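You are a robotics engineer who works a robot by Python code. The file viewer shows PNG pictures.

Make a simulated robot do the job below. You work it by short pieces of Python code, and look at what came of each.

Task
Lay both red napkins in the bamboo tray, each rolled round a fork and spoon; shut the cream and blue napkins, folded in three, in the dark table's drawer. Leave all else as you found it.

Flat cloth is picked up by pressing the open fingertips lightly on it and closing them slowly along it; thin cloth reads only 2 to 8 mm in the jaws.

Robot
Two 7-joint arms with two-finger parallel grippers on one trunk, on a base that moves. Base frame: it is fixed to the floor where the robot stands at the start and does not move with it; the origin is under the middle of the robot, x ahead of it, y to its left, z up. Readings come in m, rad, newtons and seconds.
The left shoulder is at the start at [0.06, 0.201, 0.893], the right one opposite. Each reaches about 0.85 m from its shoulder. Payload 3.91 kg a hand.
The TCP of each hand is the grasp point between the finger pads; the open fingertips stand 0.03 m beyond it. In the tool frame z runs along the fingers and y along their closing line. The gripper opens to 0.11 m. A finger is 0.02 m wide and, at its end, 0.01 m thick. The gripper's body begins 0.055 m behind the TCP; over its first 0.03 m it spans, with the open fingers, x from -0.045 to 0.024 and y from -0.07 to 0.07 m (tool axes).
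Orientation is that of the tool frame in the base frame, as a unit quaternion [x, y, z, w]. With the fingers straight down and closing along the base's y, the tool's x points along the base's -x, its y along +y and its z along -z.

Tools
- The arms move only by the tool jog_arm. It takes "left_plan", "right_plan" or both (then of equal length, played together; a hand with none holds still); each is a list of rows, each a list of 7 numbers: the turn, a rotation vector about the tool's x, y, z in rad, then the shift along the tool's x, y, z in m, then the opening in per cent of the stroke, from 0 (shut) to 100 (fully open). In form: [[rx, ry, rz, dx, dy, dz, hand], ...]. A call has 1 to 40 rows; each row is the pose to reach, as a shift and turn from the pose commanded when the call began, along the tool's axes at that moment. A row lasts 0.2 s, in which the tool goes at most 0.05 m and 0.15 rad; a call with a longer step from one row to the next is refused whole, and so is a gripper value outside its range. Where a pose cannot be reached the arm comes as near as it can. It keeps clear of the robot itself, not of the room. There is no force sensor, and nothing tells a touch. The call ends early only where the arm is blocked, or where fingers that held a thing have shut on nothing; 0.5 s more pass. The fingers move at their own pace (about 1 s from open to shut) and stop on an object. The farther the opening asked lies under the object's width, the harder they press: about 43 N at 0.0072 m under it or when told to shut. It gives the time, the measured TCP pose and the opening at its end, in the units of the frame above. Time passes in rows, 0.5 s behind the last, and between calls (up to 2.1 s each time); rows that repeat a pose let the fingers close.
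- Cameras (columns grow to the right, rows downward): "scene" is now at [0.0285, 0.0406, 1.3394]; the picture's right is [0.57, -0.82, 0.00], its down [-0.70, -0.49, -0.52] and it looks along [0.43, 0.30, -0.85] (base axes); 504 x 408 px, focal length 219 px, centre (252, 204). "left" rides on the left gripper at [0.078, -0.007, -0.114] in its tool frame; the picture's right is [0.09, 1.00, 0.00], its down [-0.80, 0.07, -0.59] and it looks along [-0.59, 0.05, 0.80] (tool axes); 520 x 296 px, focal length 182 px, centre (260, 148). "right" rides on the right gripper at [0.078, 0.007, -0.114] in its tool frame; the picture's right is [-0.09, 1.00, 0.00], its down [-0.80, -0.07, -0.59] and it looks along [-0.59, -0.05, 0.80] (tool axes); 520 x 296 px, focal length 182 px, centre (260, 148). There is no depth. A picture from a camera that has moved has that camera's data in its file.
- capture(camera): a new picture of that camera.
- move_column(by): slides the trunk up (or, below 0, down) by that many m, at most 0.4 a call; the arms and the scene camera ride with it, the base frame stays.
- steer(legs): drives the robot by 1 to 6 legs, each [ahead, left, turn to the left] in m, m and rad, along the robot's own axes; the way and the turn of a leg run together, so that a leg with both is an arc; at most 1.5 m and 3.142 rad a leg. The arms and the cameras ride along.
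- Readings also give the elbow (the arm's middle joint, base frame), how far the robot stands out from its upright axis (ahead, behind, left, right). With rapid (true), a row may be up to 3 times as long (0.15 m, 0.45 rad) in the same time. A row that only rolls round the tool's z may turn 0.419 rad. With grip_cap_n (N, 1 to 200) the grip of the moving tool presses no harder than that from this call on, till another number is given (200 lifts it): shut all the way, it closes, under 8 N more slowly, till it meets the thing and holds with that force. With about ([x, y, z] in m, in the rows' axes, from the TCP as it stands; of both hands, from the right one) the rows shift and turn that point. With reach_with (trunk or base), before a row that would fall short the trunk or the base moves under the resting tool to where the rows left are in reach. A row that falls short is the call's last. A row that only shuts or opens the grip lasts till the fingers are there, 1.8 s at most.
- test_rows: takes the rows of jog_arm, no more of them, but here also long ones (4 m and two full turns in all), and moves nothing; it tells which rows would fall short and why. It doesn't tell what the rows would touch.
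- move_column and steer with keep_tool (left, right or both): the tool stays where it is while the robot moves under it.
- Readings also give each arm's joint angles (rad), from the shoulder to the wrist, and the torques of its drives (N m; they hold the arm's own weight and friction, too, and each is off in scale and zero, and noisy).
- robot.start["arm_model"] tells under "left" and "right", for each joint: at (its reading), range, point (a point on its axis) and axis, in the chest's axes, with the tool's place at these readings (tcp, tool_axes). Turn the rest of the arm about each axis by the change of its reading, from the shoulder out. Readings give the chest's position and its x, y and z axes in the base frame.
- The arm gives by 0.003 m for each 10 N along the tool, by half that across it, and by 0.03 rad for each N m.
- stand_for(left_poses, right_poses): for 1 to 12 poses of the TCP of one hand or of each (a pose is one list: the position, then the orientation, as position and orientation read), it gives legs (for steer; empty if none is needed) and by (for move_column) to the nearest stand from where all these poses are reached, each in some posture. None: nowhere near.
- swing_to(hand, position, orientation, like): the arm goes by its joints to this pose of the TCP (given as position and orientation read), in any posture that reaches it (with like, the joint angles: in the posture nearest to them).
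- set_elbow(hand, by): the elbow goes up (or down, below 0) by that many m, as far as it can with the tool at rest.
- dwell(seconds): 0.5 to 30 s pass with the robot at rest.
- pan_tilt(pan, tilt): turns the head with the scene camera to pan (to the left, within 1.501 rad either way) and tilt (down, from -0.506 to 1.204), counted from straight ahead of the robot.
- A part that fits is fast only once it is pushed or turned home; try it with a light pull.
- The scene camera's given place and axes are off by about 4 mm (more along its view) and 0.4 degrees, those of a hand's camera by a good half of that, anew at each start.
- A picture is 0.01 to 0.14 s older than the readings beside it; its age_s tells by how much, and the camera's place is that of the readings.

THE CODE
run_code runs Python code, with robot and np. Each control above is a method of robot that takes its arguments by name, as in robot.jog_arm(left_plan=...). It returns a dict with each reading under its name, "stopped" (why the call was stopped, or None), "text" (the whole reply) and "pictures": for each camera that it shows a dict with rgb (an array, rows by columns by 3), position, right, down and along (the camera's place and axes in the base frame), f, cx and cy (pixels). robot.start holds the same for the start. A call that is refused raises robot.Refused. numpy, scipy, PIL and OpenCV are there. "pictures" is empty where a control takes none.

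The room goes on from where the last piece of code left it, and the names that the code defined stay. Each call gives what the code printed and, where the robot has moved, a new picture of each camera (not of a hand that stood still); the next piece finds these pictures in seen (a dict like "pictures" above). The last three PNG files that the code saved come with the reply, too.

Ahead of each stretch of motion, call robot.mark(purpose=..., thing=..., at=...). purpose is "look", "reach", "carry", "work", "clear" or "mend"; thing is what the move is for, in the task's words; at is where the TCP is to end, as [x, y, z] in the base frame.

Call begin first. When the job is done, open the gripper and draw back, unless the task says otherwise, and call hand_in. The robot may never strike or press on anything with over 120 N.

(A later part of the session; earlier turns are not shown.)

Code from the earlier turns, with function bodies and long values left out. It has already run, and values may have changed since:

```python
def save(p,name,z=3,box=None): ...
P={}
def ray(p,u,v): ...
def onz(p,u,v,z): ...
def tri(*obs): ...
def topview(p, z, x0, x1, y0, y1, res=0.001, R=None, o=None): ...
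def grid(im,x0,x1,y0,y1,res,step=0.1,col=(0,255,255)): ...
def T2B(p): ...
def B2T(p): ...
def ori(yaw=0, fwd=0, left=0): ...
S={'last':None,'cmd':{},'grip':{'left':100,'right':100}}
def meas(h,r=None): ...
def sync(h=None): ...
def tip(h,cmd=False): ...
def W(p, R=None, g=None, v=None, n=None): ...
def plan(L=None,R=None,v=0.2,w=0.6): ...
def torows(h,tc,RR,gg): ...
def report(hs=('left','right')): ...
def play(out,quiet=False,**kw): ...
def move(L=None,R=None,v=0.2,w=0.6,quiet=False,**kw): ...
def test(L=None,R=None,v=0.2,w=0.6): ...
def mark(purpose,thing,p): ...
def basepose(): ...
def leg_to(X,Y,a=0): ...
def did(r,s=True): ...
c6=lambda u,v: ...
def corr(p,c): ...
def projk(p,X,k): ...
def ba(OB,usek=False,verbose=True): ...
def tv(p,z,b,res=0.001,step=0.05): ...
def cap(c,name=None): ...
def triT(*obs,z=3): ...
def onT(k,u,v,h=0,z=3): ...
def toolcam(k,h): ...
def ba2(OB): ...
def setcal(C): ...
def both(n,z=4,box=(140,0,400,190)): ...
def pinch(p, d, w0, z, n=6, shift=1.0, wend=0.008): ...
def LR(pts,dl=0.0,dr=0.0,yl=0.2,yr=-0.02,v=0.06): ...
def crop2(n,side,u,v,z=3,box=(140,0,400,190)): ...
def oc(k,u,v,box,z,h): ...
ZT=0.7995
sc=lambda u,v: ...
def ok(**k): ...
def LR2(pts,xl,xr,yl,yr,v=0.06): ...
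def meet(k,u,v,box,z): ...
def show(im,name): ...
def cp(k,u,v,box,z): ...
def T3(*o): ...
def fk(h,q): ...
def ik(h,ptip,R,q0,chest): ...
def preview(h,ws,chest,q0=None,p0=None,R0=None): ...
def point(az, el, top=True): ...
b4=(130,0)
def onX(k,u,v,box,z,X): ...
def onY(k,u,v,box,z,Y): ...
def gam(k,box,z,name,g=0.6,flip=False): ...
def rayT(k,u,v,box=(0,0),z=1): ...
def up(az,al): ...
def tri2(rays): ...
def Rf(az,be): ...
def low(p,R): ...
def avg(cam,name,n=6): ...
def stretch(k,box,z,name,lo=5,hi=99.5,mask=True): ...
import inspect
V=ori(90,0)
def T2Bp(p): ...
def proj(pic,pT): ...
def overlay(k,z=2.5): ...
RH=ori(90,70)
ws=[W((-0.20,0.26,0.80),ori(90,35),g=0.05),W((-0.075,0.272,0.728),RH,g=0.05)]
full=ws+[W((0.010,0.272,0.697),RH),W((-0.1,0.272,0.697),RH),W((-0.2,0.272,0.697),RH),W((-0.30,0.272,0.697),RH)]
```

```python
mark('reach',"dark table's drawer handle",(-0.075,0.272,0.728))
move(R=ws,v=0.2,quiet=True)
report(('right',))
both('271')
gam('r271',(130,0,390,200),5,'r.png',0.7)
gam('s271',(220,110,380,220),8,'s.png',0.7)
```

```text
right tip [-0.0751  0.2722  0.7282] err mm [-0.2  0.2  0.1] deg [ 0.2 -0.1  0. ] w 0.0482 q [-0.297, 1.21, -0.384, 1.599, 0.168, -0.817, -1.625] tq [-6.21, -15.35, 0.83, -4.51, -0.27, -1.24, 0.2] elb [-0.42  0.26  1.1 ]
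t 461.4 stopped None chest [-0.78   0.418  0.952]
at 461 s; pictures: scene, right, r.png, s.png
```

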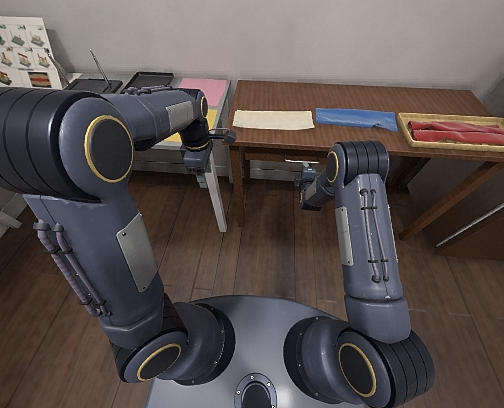

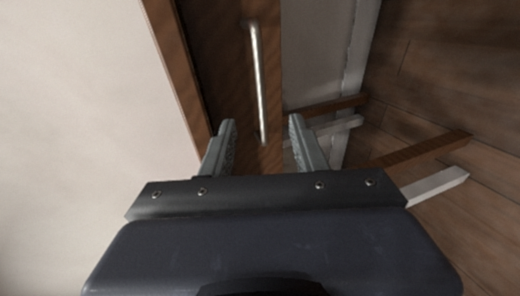

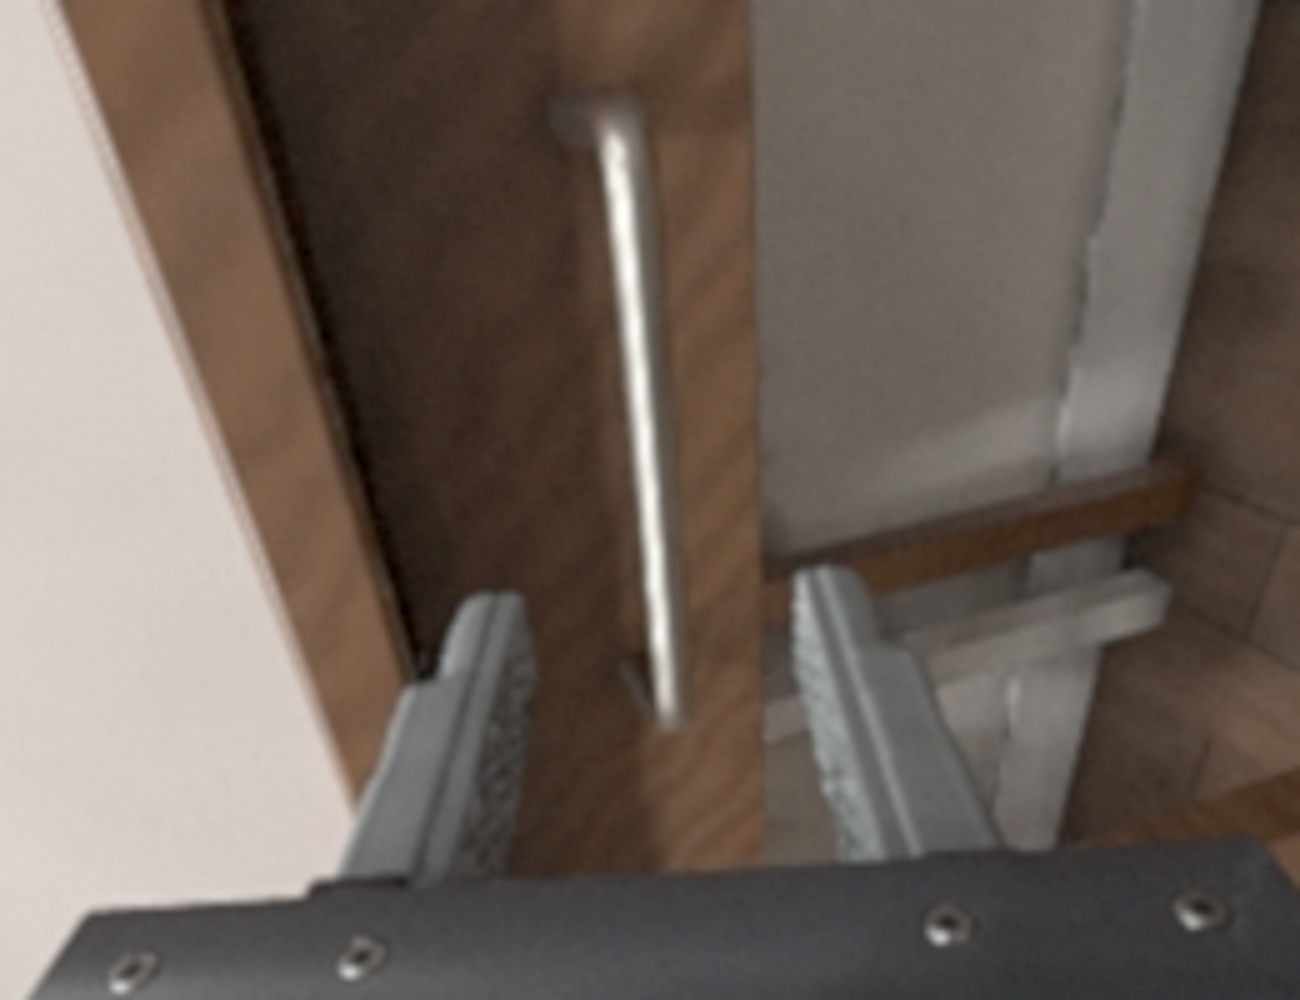

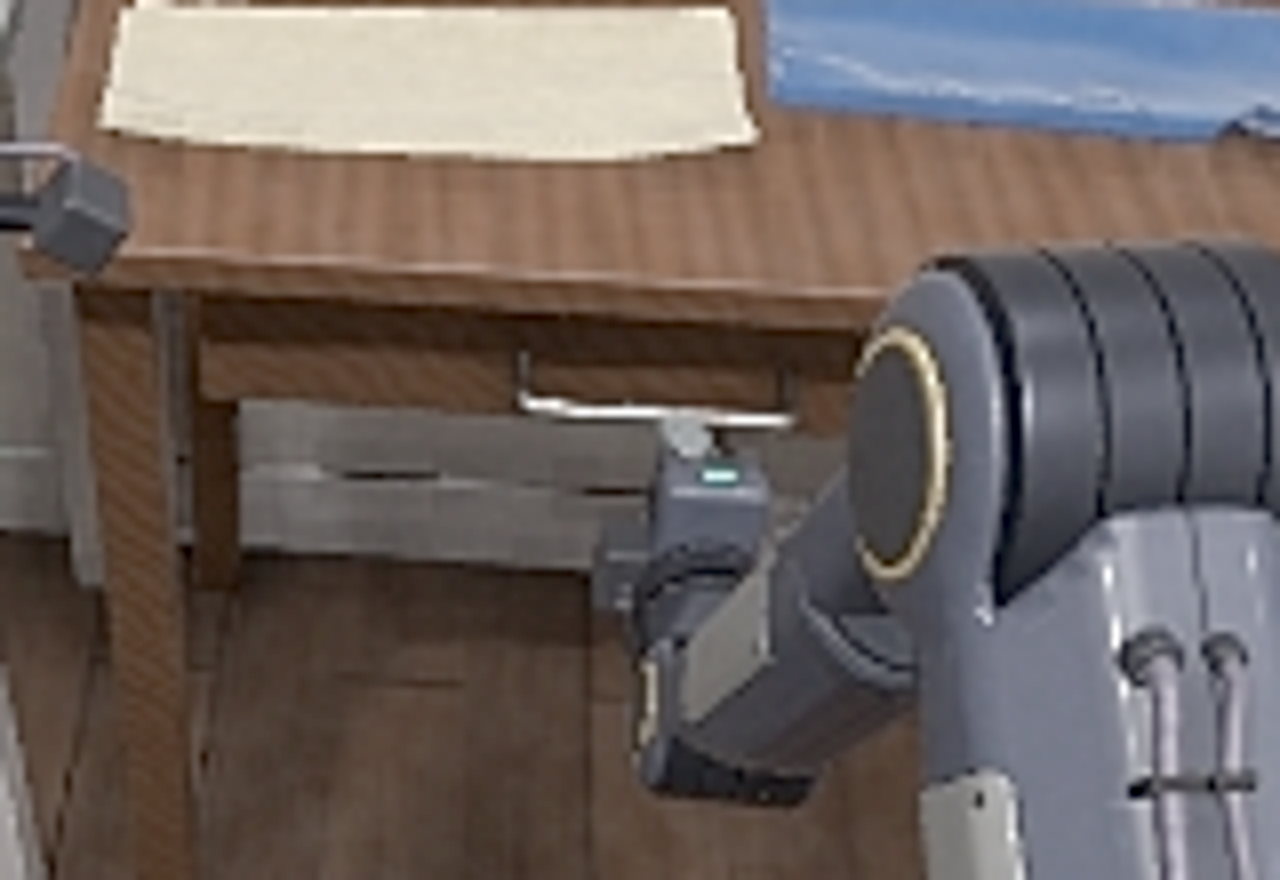

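```python
print('corner +Y',T3(cp('r270',592,700,(0,0),5),cp('r271',670,722,b4,5)))
print('corner -Y',T3(cp('r270',328,315,(0,0),5),cp('r271',622,115,b4,5)))
print('root +Y',T3(cp('r270',497,715,(0,0),5),cp('r271',625,662,b4,5)))
print('root -Y',T3(cp('r270',205,328,(0,0),5),cp('r271',568,120,b4,5)))
print('mid',onX('r271',650,450,b4,5,-0.011),'table top',onX('r271',200,380,b4,5,-0.011),'under',onX('r271',335,400,b4,5,-0.011),'bottom',onX('r271',758,400,b4,5,0.028))
```

```text
corner +Y (array([-0.0127,  0.3417,  0.7078]), [0.0022, 0.0022])
corner -Y (array([-0.0123,  0.1974,  0.7062]), [0.0002, 0.0002])
root +Y (array([0.0255, 0.3422, 0.7086]), [0.002, 0.002])
root -Y (array([0.0255, 0.1975, 0.7064]), [0.0011, 0.0011])
mid [-0.011  0.263  0.706] table top [-0.011  0.231  0.795] under [-0.011  0.239  0.772] bottom [0.028 0.269 0.66 ]
at 461 s; pictures: none, as the robot has not moved
```

```python
hz=0.6992
mark('reach',"dark table's drawer handle",(0.008,0.271,hz))
move(R=[W((-0.03,0.271,0.713),RH,g=0.038),W((0.008,0.271,hz),RH,g=0.034,v=0.08),W(None,g=0.0)],v=0.15,quiet=True)
report(('right',))
both('272')
gam('r272',(130,0,390,200),5,'r.png',0.7)
```

```text
right tip [0.0072 0.271  0.6984] err mm [-0.8  0.1 -0.7] deg [ 0.2  0.2 -0.1] w 0.0117 q [-0.22, 1.393, -0.4, 1.182, 0.18, -0.588, -1.632] tq [-7.37, -17.38, 0.13, -6.48, -0.21, -1.33, 0.15] elb [-0.4   0.26  1.03]
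t 463.3 stopped None chest [-0.78   0.418  0.952]
at 463 s; pictures: scene, right, r.png
```

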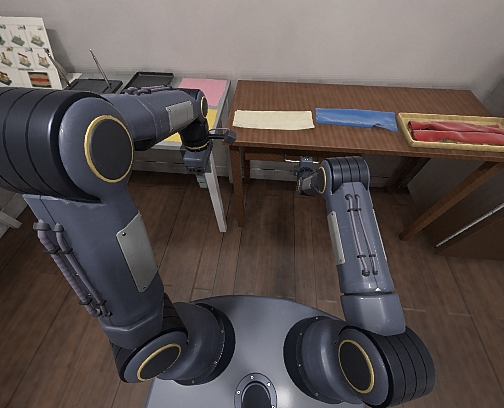

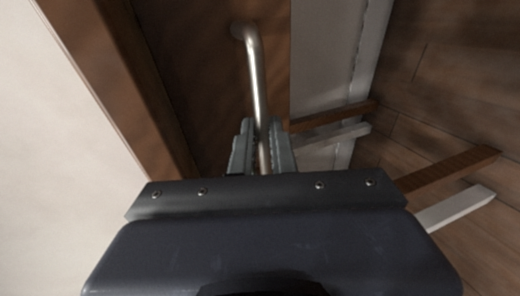

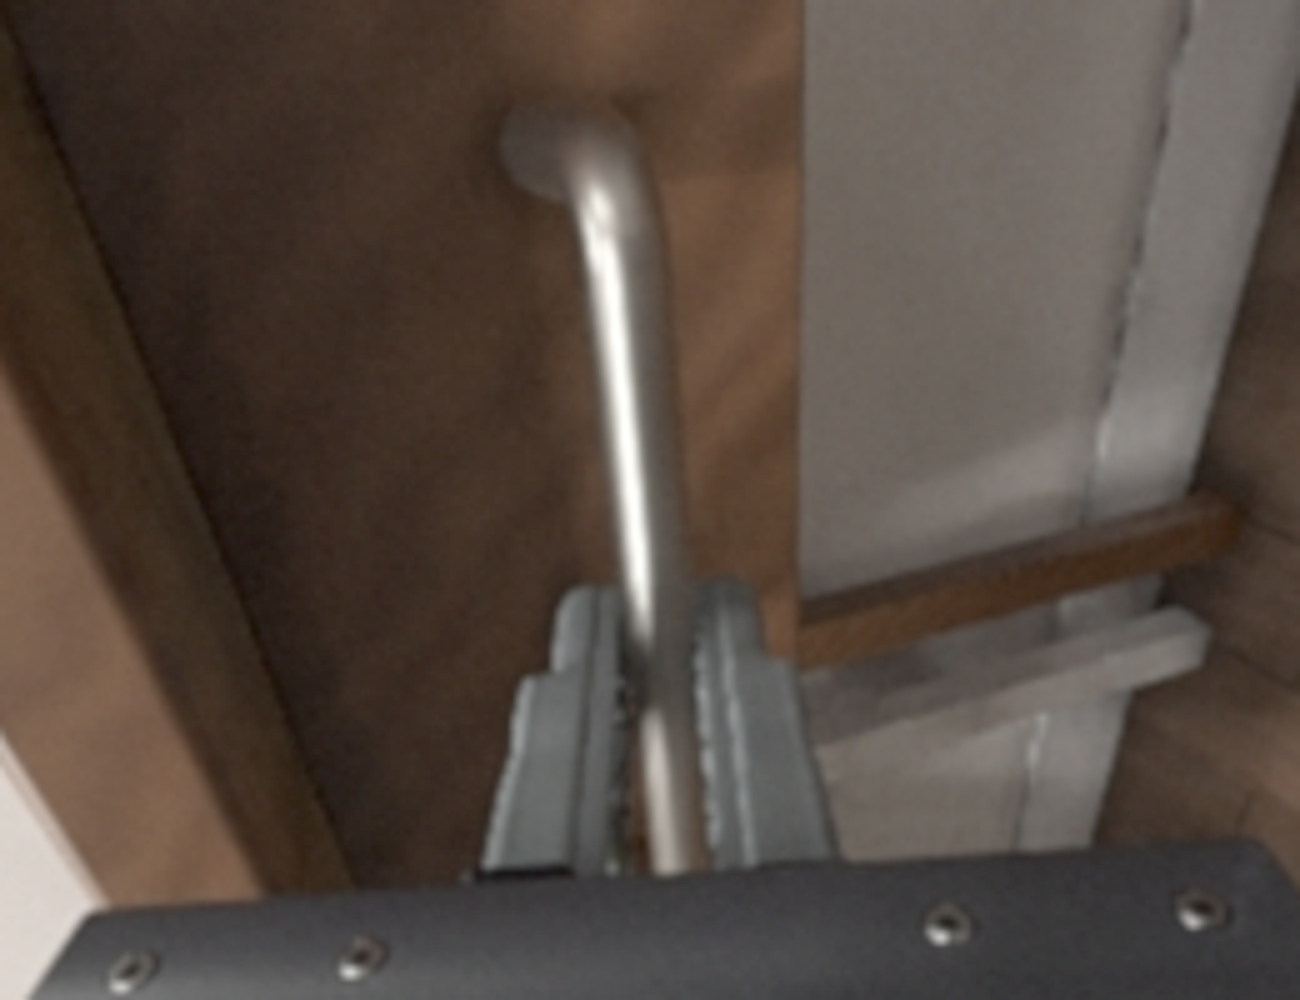

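```python
mark('work',"dark table's drawer",(-0.192,0.271,hz))
move(R=[W((-0.012,0.271,hz),RH,g=0.0,v=0.04),W((-0.192,0.271,hz),RH,v=0.1)],v=0.1,quiet=True)
report(('right',))
both('273')
gam('r273',(60,0,460,220),3.3,'r.png',0.7)
gam('s273',(215,100,415,230),6.5,'s.png',0.7)
gam('l273',(0,0,260,200),5,'l.png',0.7)
```

```text
right tip [-0.188   0.273   0.6987] err mm [ 4.   1.9 -0.6] deg [ 0.1 -0.2  0.1] w 0.0117 q [-0.325, 1.236, -0.363, 1.962, 0.178, -1.197, -1.574] tq [-4.32, -13.28, -0.87, 1.1, 0.72, -1.38, 0.23] elb [-0.42  0.27  1.09]
t 466.1 stopped None chest [-0.78   0.418  0.952]
Traceback (most recent call last):
  File "code189", line 5, in <module>
    gam('r273',(60,0,460,220),3.3,'r.png',0.7)
    ~~~^^^^^^^^^^^^^^^^^^^^^^^^^^^^^^^^^^^^^^^
  File "code118", line 3, in gam
    im=Image.fromarray(P[k]['rgb']).crop(box);im=im.resize((im.width*z,im.height*z),Image.BICUBIC)
                                                 ~~~~~~~~~^^^^^^^^^^^^^^^^^^^^^^^^^^^^^^^^^^^^^^^^
TypeError: 'float' object cannot be interpreted as an integer
at 466 s; pictures: scene, right
```

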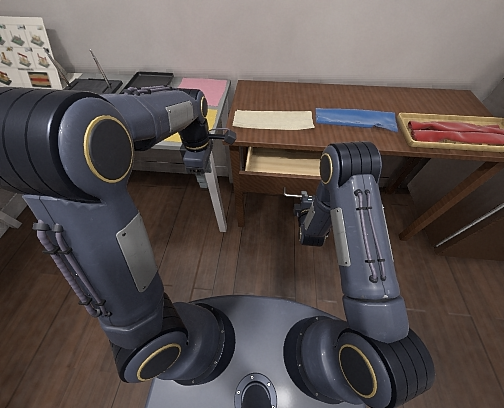

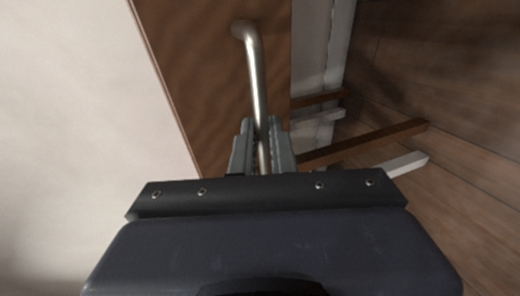

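```python
gam('s273',(215,100,415,230),6,'s.png',0.7)
gam('l273',(0,0,260,200),5,'l.png',0.7)
```

```text
at 466 s; pictures: s.png, l.png
```

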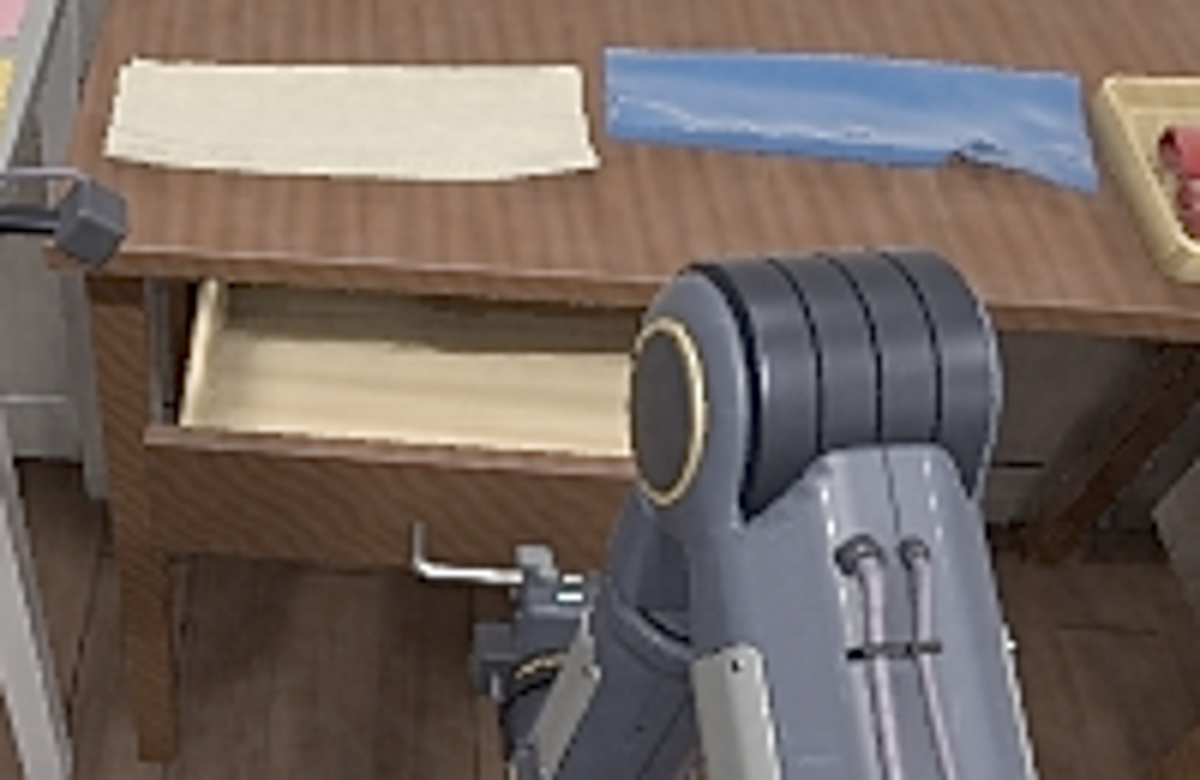

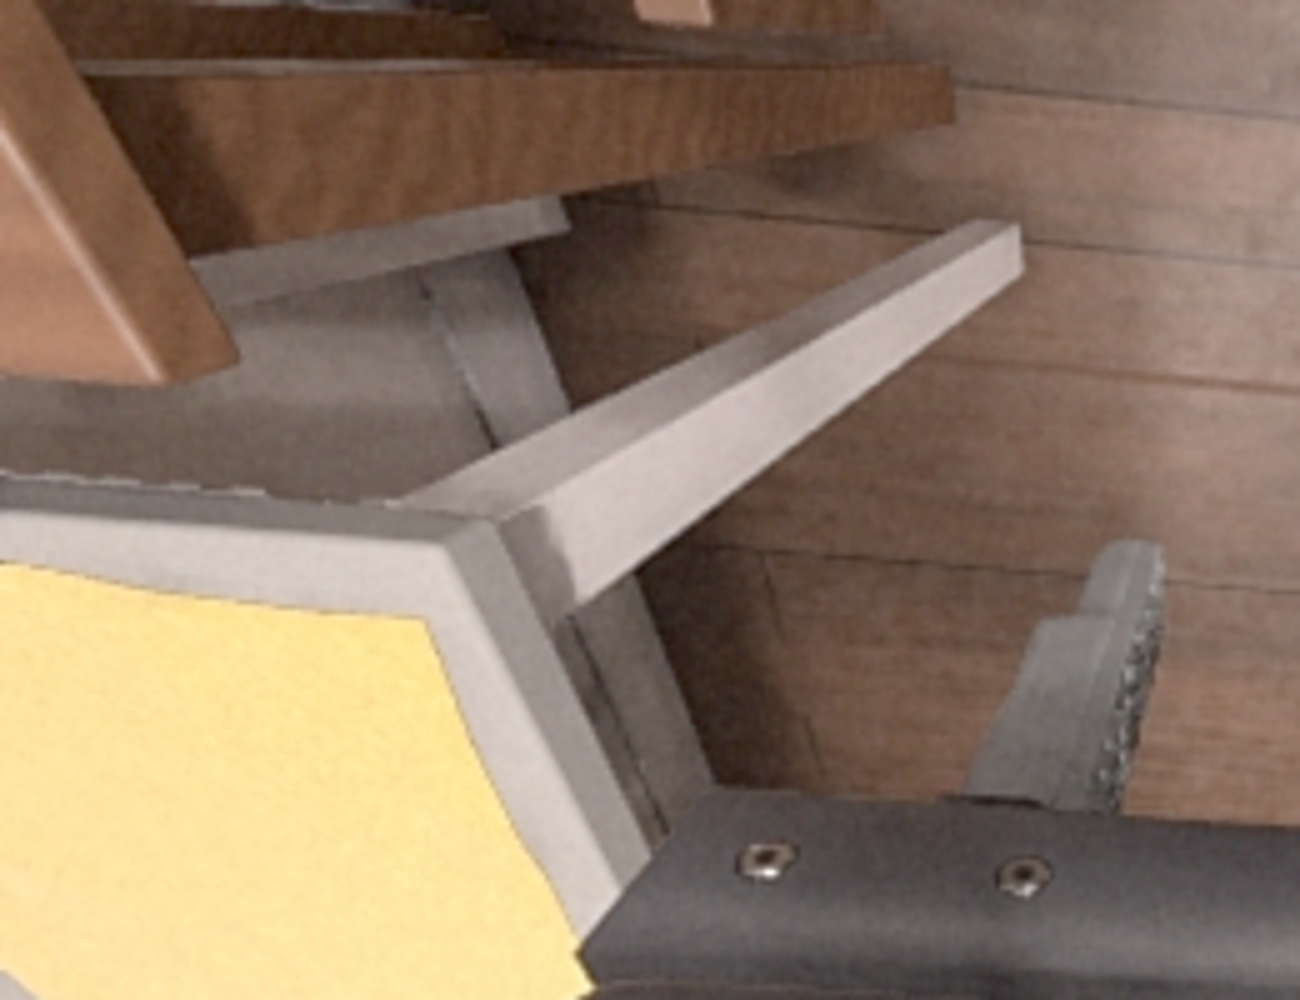

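```python
gam('l263',(400,50,520,200),8,'a.png',0.55)
gam('l266',(400,50,520,220),7,'b.png',0.55)
```

```text
at 466 s; pictures: a.png, b.png
```

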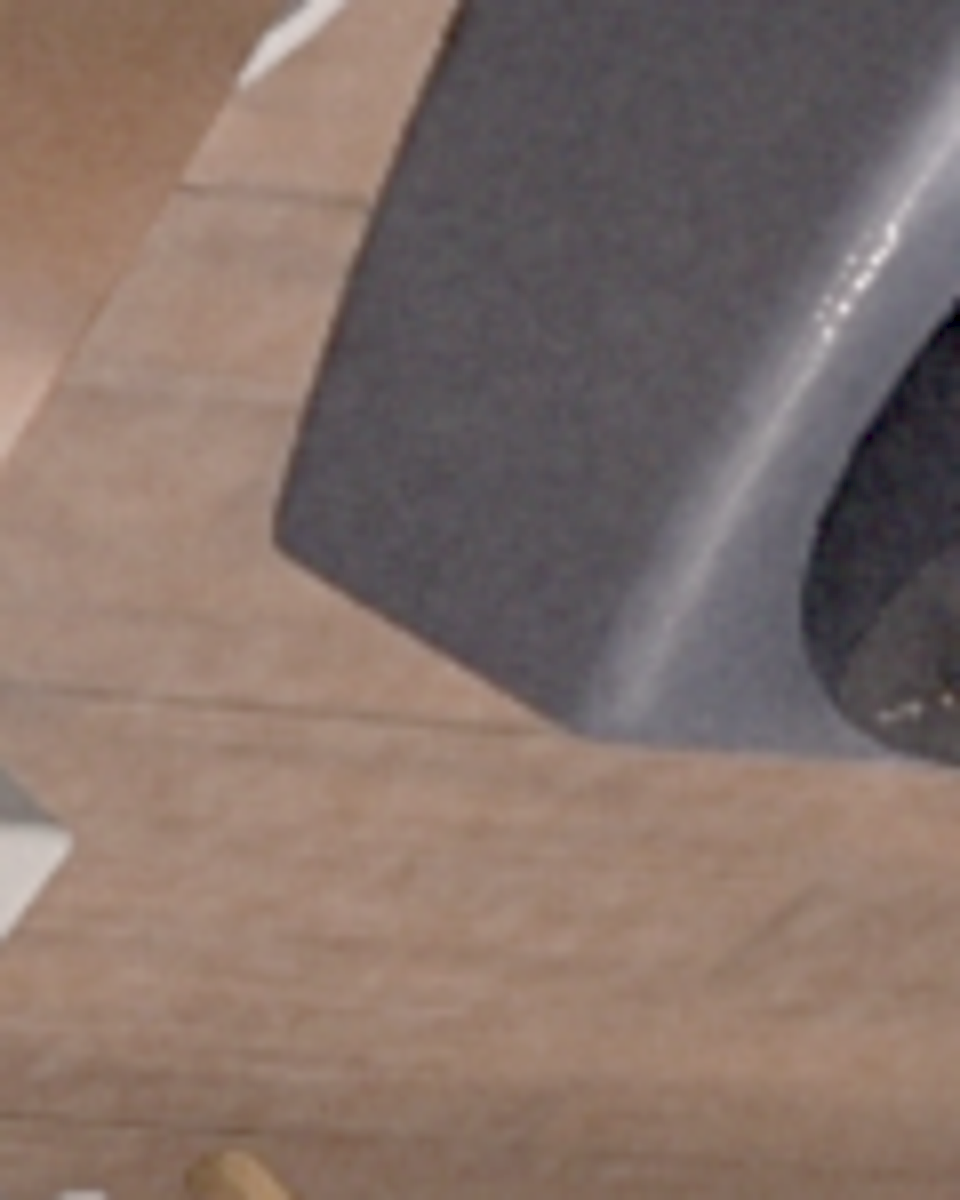

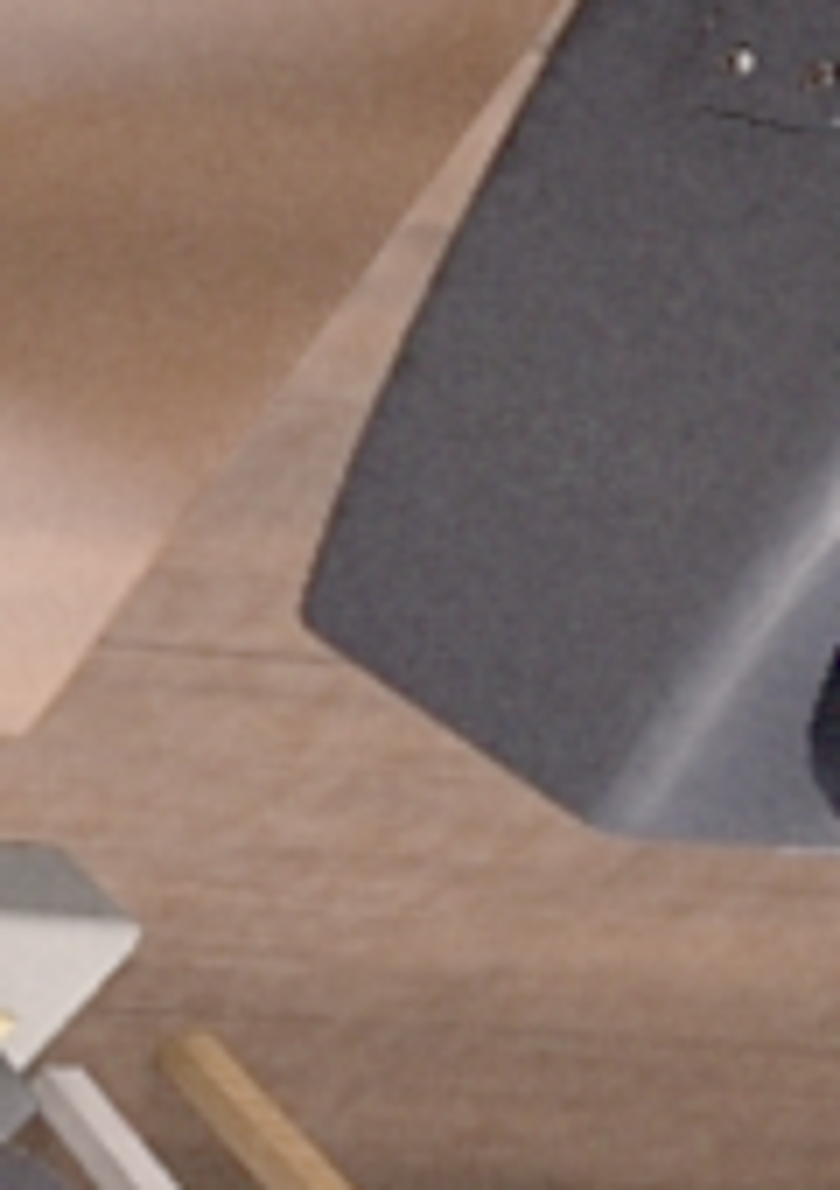

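```python
print('bottom',T3(cp('l263',275,540,(400,50),8),cp('l265',240,555,(330,0),5),cp('l266',302,618,(400,50),7)))
print('top',T3(cp('l263',595,738,(400,50),8),cp('l265',410,648,(330,0),5),cp('l266',600,830,(400,50),7)))
b=(215,100)
xf=0.026-0.196
print('panel top left',onX('s273',146,440,b,6,xf),'panel bottom left',onX('s273',160,552,b,6,xf),'panel top inner',onX('s273',150,427,b,6,xf+0.018))
for zz in (0.74,0.75,0.76): print('side top',zz,oc('s273',210,285,b,6,zz-ZT),oc('s273',185,420,b,6,zz-ZT))
print('floor edge',oc('s273',225,340,b,6,0.67-ZT),oc('s273',195,425,b,6,0.67-ZT))
```

```text
bottom (array([-0.146 ,  0.643 ,  0.7094]), [0.0009, 0.0014, 0.0016])
top (array([-0.1481,  0.6446,  0.7813]), [0.0013, 0.0018, 0.0025])
panel top left [-0.17   0.53   0.779] panel bottom left [-0.17   0.526  0.664] panel top inner [-0.152  0.53   0.772]
side top 0.74 [0.0237 0.5077 0.74  ] [-0.114   0.5123  0.74  ]
side top 0.75 [0.0121 0.5065 0.75  ] [-0.1235  0.511   0.75  ]
side top 0.76 [0.0006 0.5053 0.76  ] [-0.133   0.5098  0.76  ]
floor edge [0.0412 0.4981 0.67  ] [-0.0522  0.5129  0.67  ]
at 466 s; pictures: none, as the robot has not moved
```

```python
mark('work',"dark table's drawer",(-0.296,0.272,hz))
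move(R=[W((-0.296,0.272,hz),RH,g=0.0,v=0.05)],v=0.05,quiet=True,grip_cap_n=20)
report(('right',))
both('274')
gam('r274',(130,0,390,200),4,'r.png',0.7)
gam('s274',(215,100,415,260),6,'s.png',0.7)
```

```text
right tip [-0.2913  0.274   0.6987] err mm [ 4.7  1.9 -0.5] deg [0.2 0.  0.2] w 0.0119 q [-0.347, 1.295, -0.318, 2.262, 0.229, -1.538, -1.529] tq [-4.01, -10.77, -0.16, 4.22, 0.72, -1.0, 0.19] elb [-0.42  0.29  1.08]
t 468.5 stopped None chest [-0.78   0.418  0.952]
at 469 s; pictures: scene, right, r.png, s.png
```

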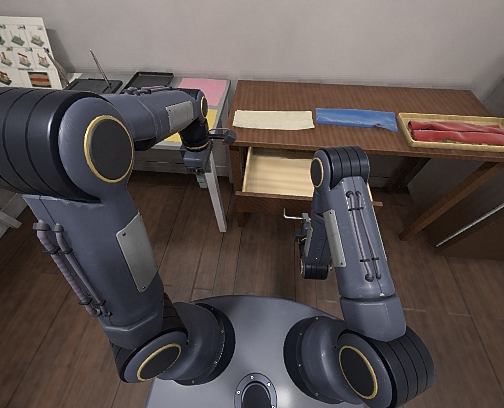

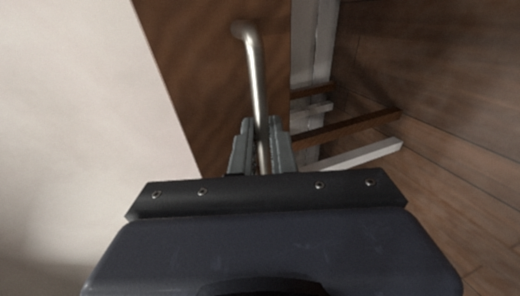

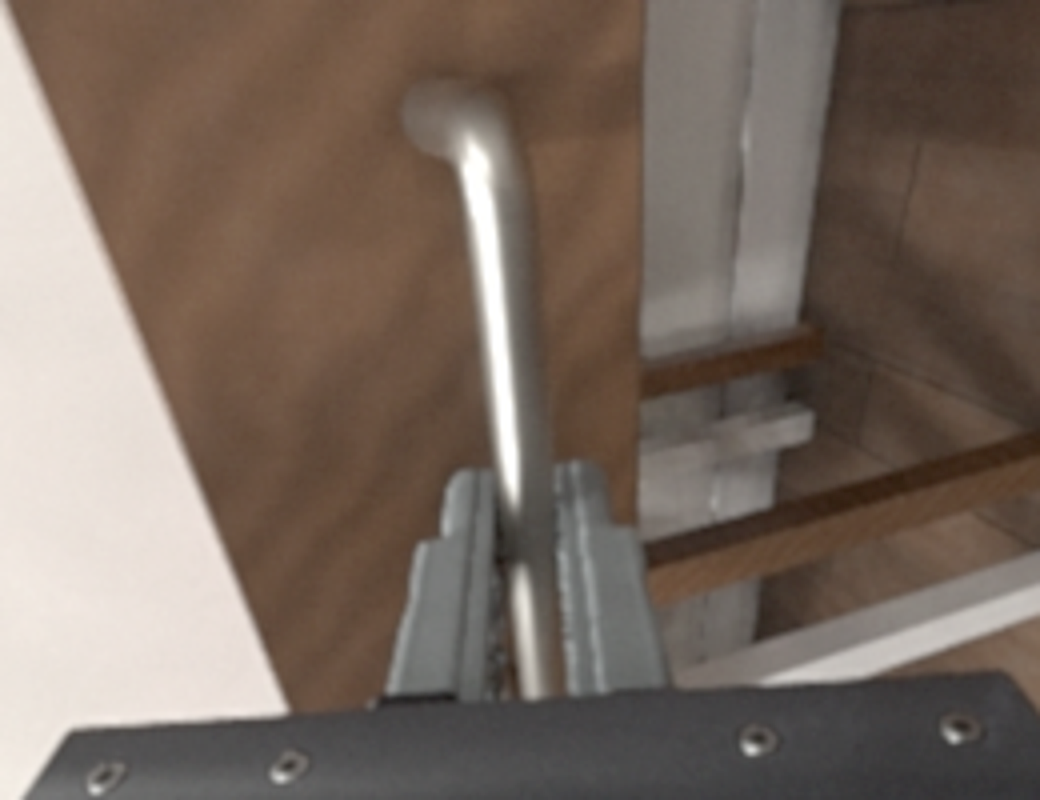

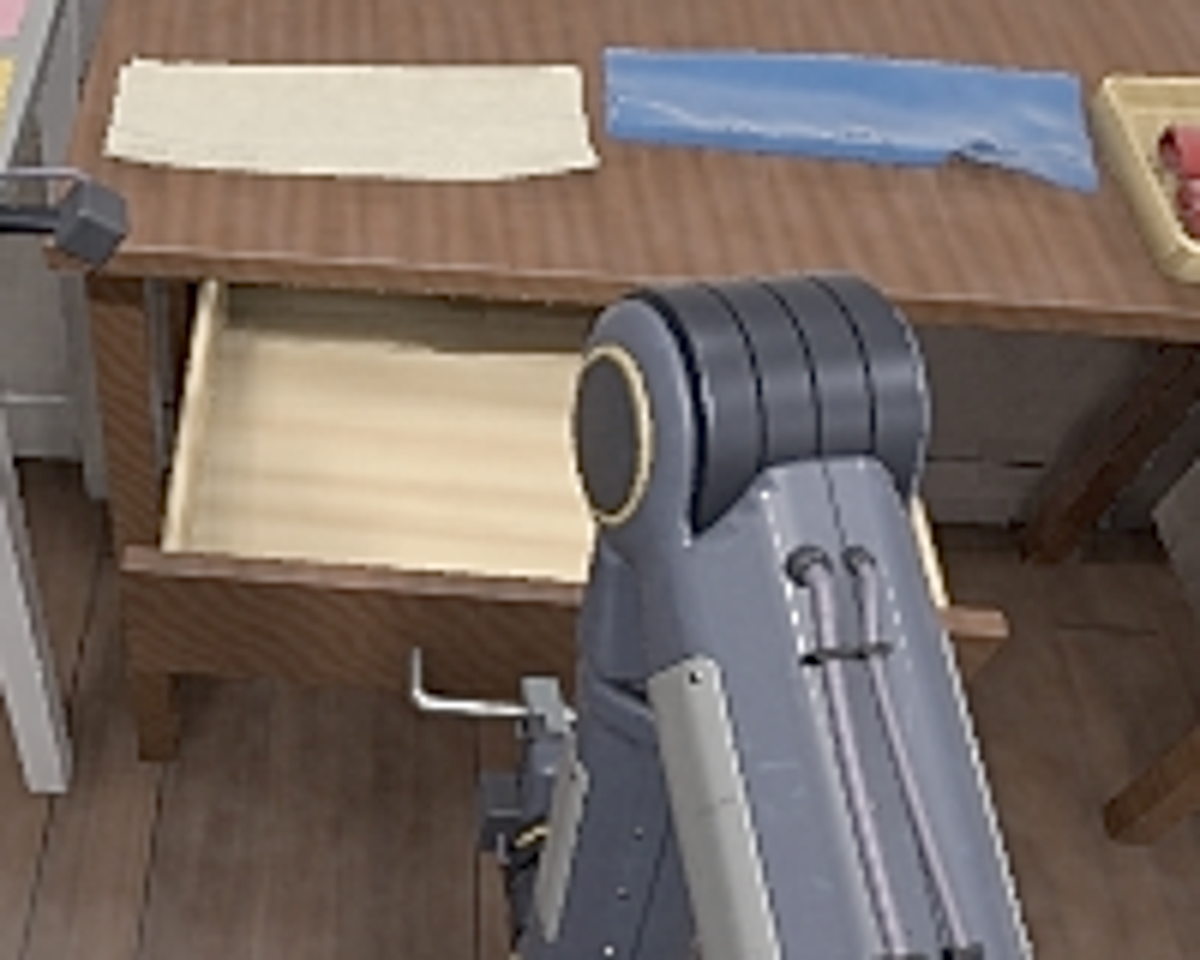

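```python
S['grip']['right']=0.012/0.11*100
ws=[W((-0.293,0.273,0.6992),RH,g=0.036),W((-0.331,0.273,0.713),RH,g=0.04,v=0.1),W((-0.342,0.270,0.755),ori(90,45),g=0.045),W((-0.33,0.265,0.815),V,g=0.05)]
preview('right',[(w['p'],w['R']) for w in ws],(-0.78,0.418,0.952))
if ok(R=ws):
    mark('clear',"dark table's drawer handle",(-0.33,0.265,0.815))
    move(R=ws,v=0.15,quiet=True,grip_cap_n=200)
report(('right',))
```

```text
right [-0.293  0.273  0.699] q [-0.34  1.3  -0.32  2.27  0.24 -1.55 -1.53] err 0.0 elb [-0.41  0.29  1.08] wrist [-0.51  0.27  0.78]
right [-0.331  0.273  0.713] q [-0.36  1.31 -0.29  2.39  0.28 -1.67 -1.5 ] err 0.0 elb [-0.42  0.29  1.07] wrist [-0.55  0.27  0.79]
right [-0.342  0.27   0.755] q [-0.51  0.71 -0.35  2.45  0.37 -0.73 -1.77] err 0.0 elb [-0.53  0.23  1.23] wrist [-0.51  0.27  0.92]
right [-0.33   0.265  0.815] q [-0.91  0.8  -1.02  1.79  0.39  0.92 -1.77] err 0.0 elb [-0.57  0.31  1.24] wrist [-0.33  0.26  1.05]
15 rows: every row is in reach
right tip [-0.3304  0.2646  0.815 ] err mm [-0.5 -0.3 -0. ] deg [-0.1 -0.1  0. ] w 0.0493 q [-0.983, 0.89, -1.157, 1.789, 0.543, 0.97, -1.894] tq [-4.06, -9.45, -2.2, -5.66, -0.05, -0.08, 0.1] elb [-0.58  0.35  1.23]
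t 471.9 stopped None chest [-0.781  0.418  0.951]
at 472 s; pictures: scene, right
```

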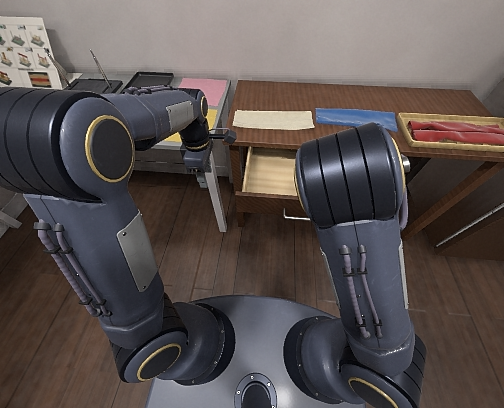

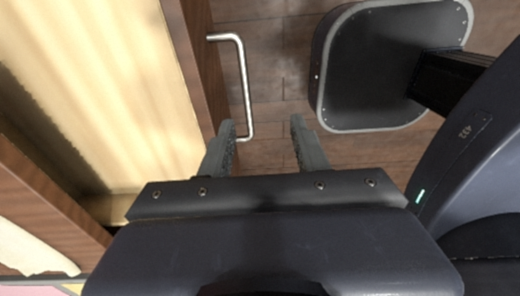

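```python
both('275')
mark('reach','cream napkin',(0.0,0.41,0.98))
did(robot.move_column(by=0.125))
did(robot.steer(legs=[leg_to(-0.46,0.365,0)]))
report();print(basepose())
both('276')
save(P['s276'],'s.png',2.5)
gam('r276',(0,0,520,296),2,'r.png',0.75)
gam('l276',(0,0,520,296),2,'l.png',0.75)
```

```text
left tip [0.0113 0.5516 1.0249] err mm [0. 0. 0.] deg [0. 0. 0.] w 0.05 q [-0.723, 0.513, -0.773, 1.623, -0.002, 1.14, 1.59] tq [-4.72, -7.41, 0.09, -5.08, -0.05, -0.07, 0.09] elb [-0.28  0.56  1.39]
right tip [-0.0073  0.209   0.9396] err mm [0. 0. 0.] deg [0. 0. 0.] w 0.0493 q [-0.986, 0.902, -1.169, 1.787, 0.56, 0.977, -1.906] tq [-4.26, -9.05, -2.76, -5.83, -0.17, 0.09, 0.17] elb [-0.25  0.29  1.35]
t 476.5 stopped None chest [-0.458  0.36   1.077]
[-0.4581  0.3598 -0.005 ]
at 477 s; pictures: scene, right, left, s.png, r.png, l.png
```

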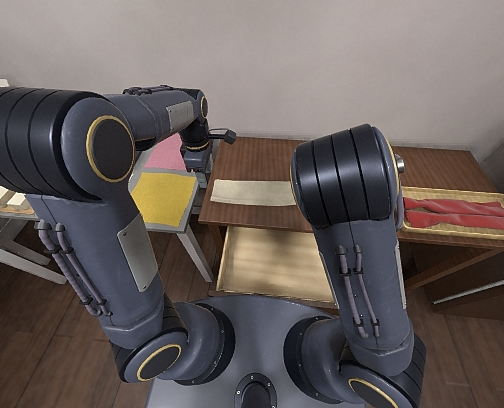

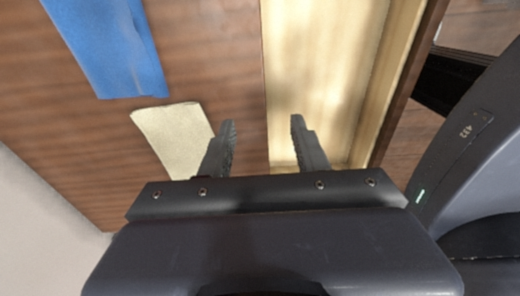

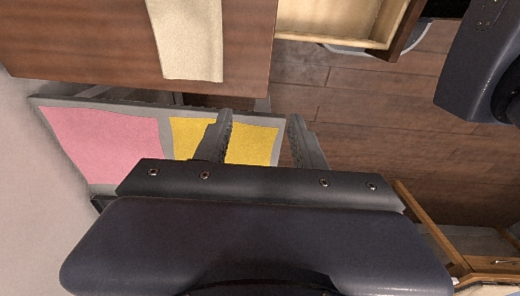

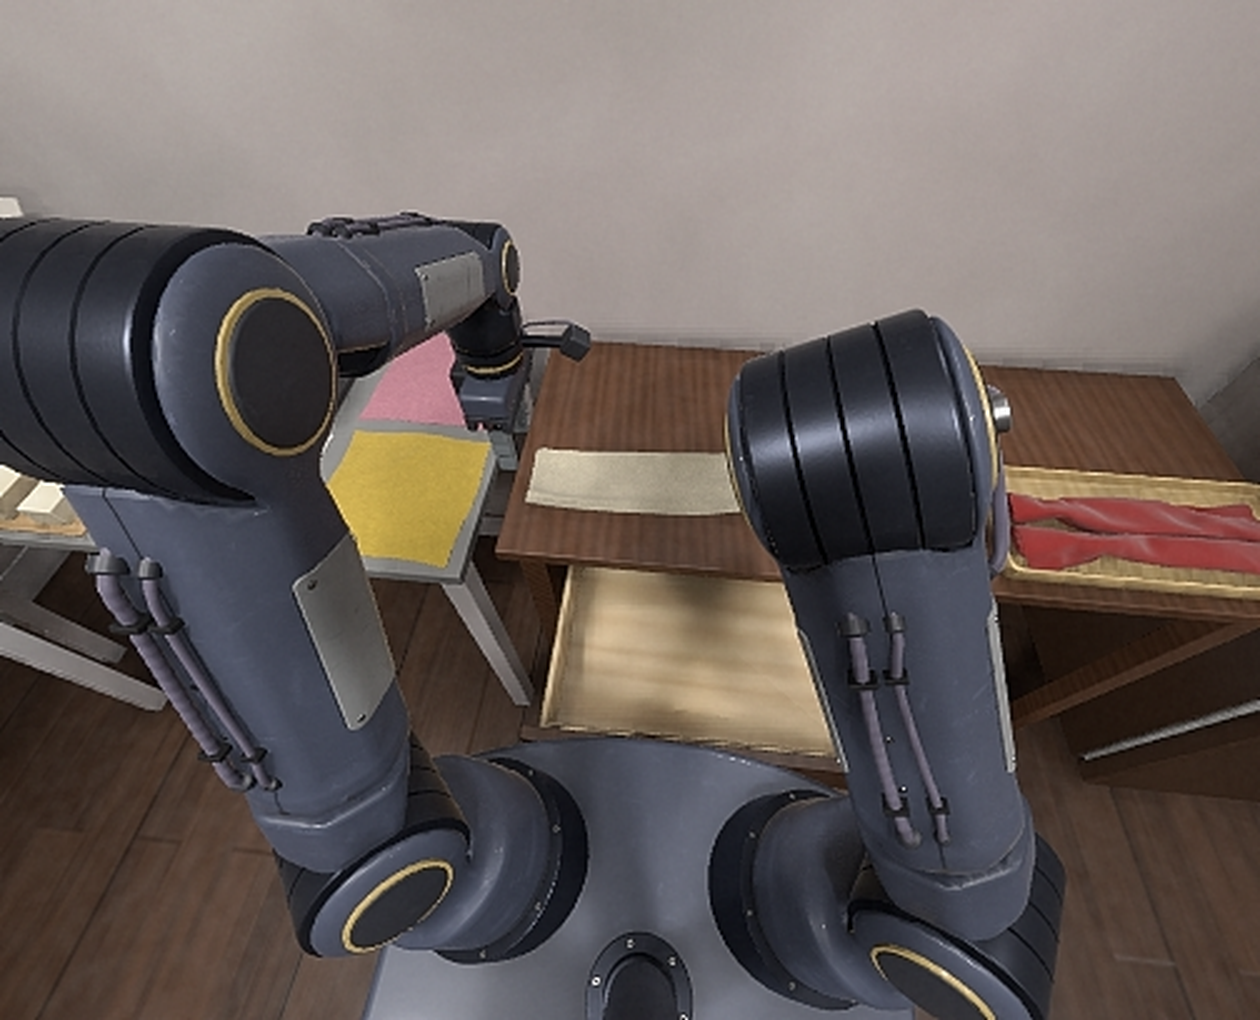

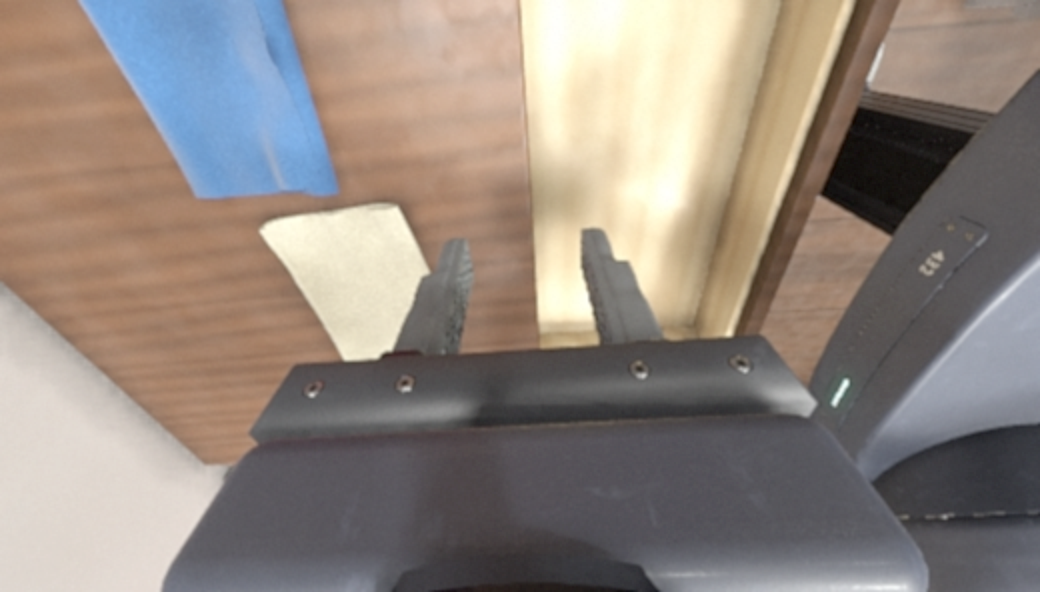

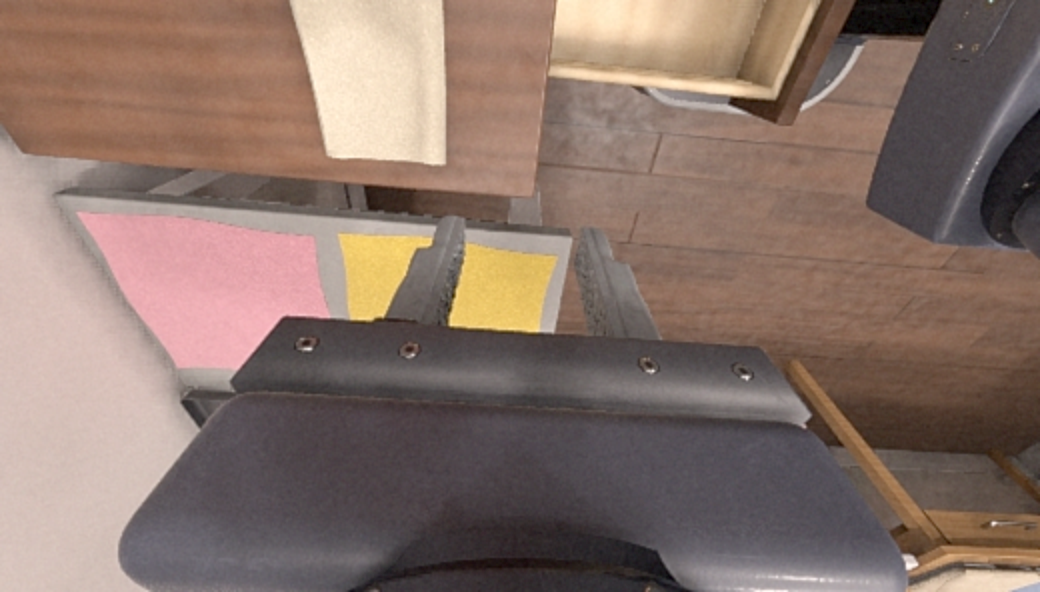

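```python
gam('l276',(330,0,430,70),12,'l.png',1.3)
gam('r276',(300,100,400,180),12,'r.png',1.6)
gam('s276',(205,215,345,310),9,'s.png',1.0)
```

```text
at 477 s; pictures: l.png, r.png, s.png
```

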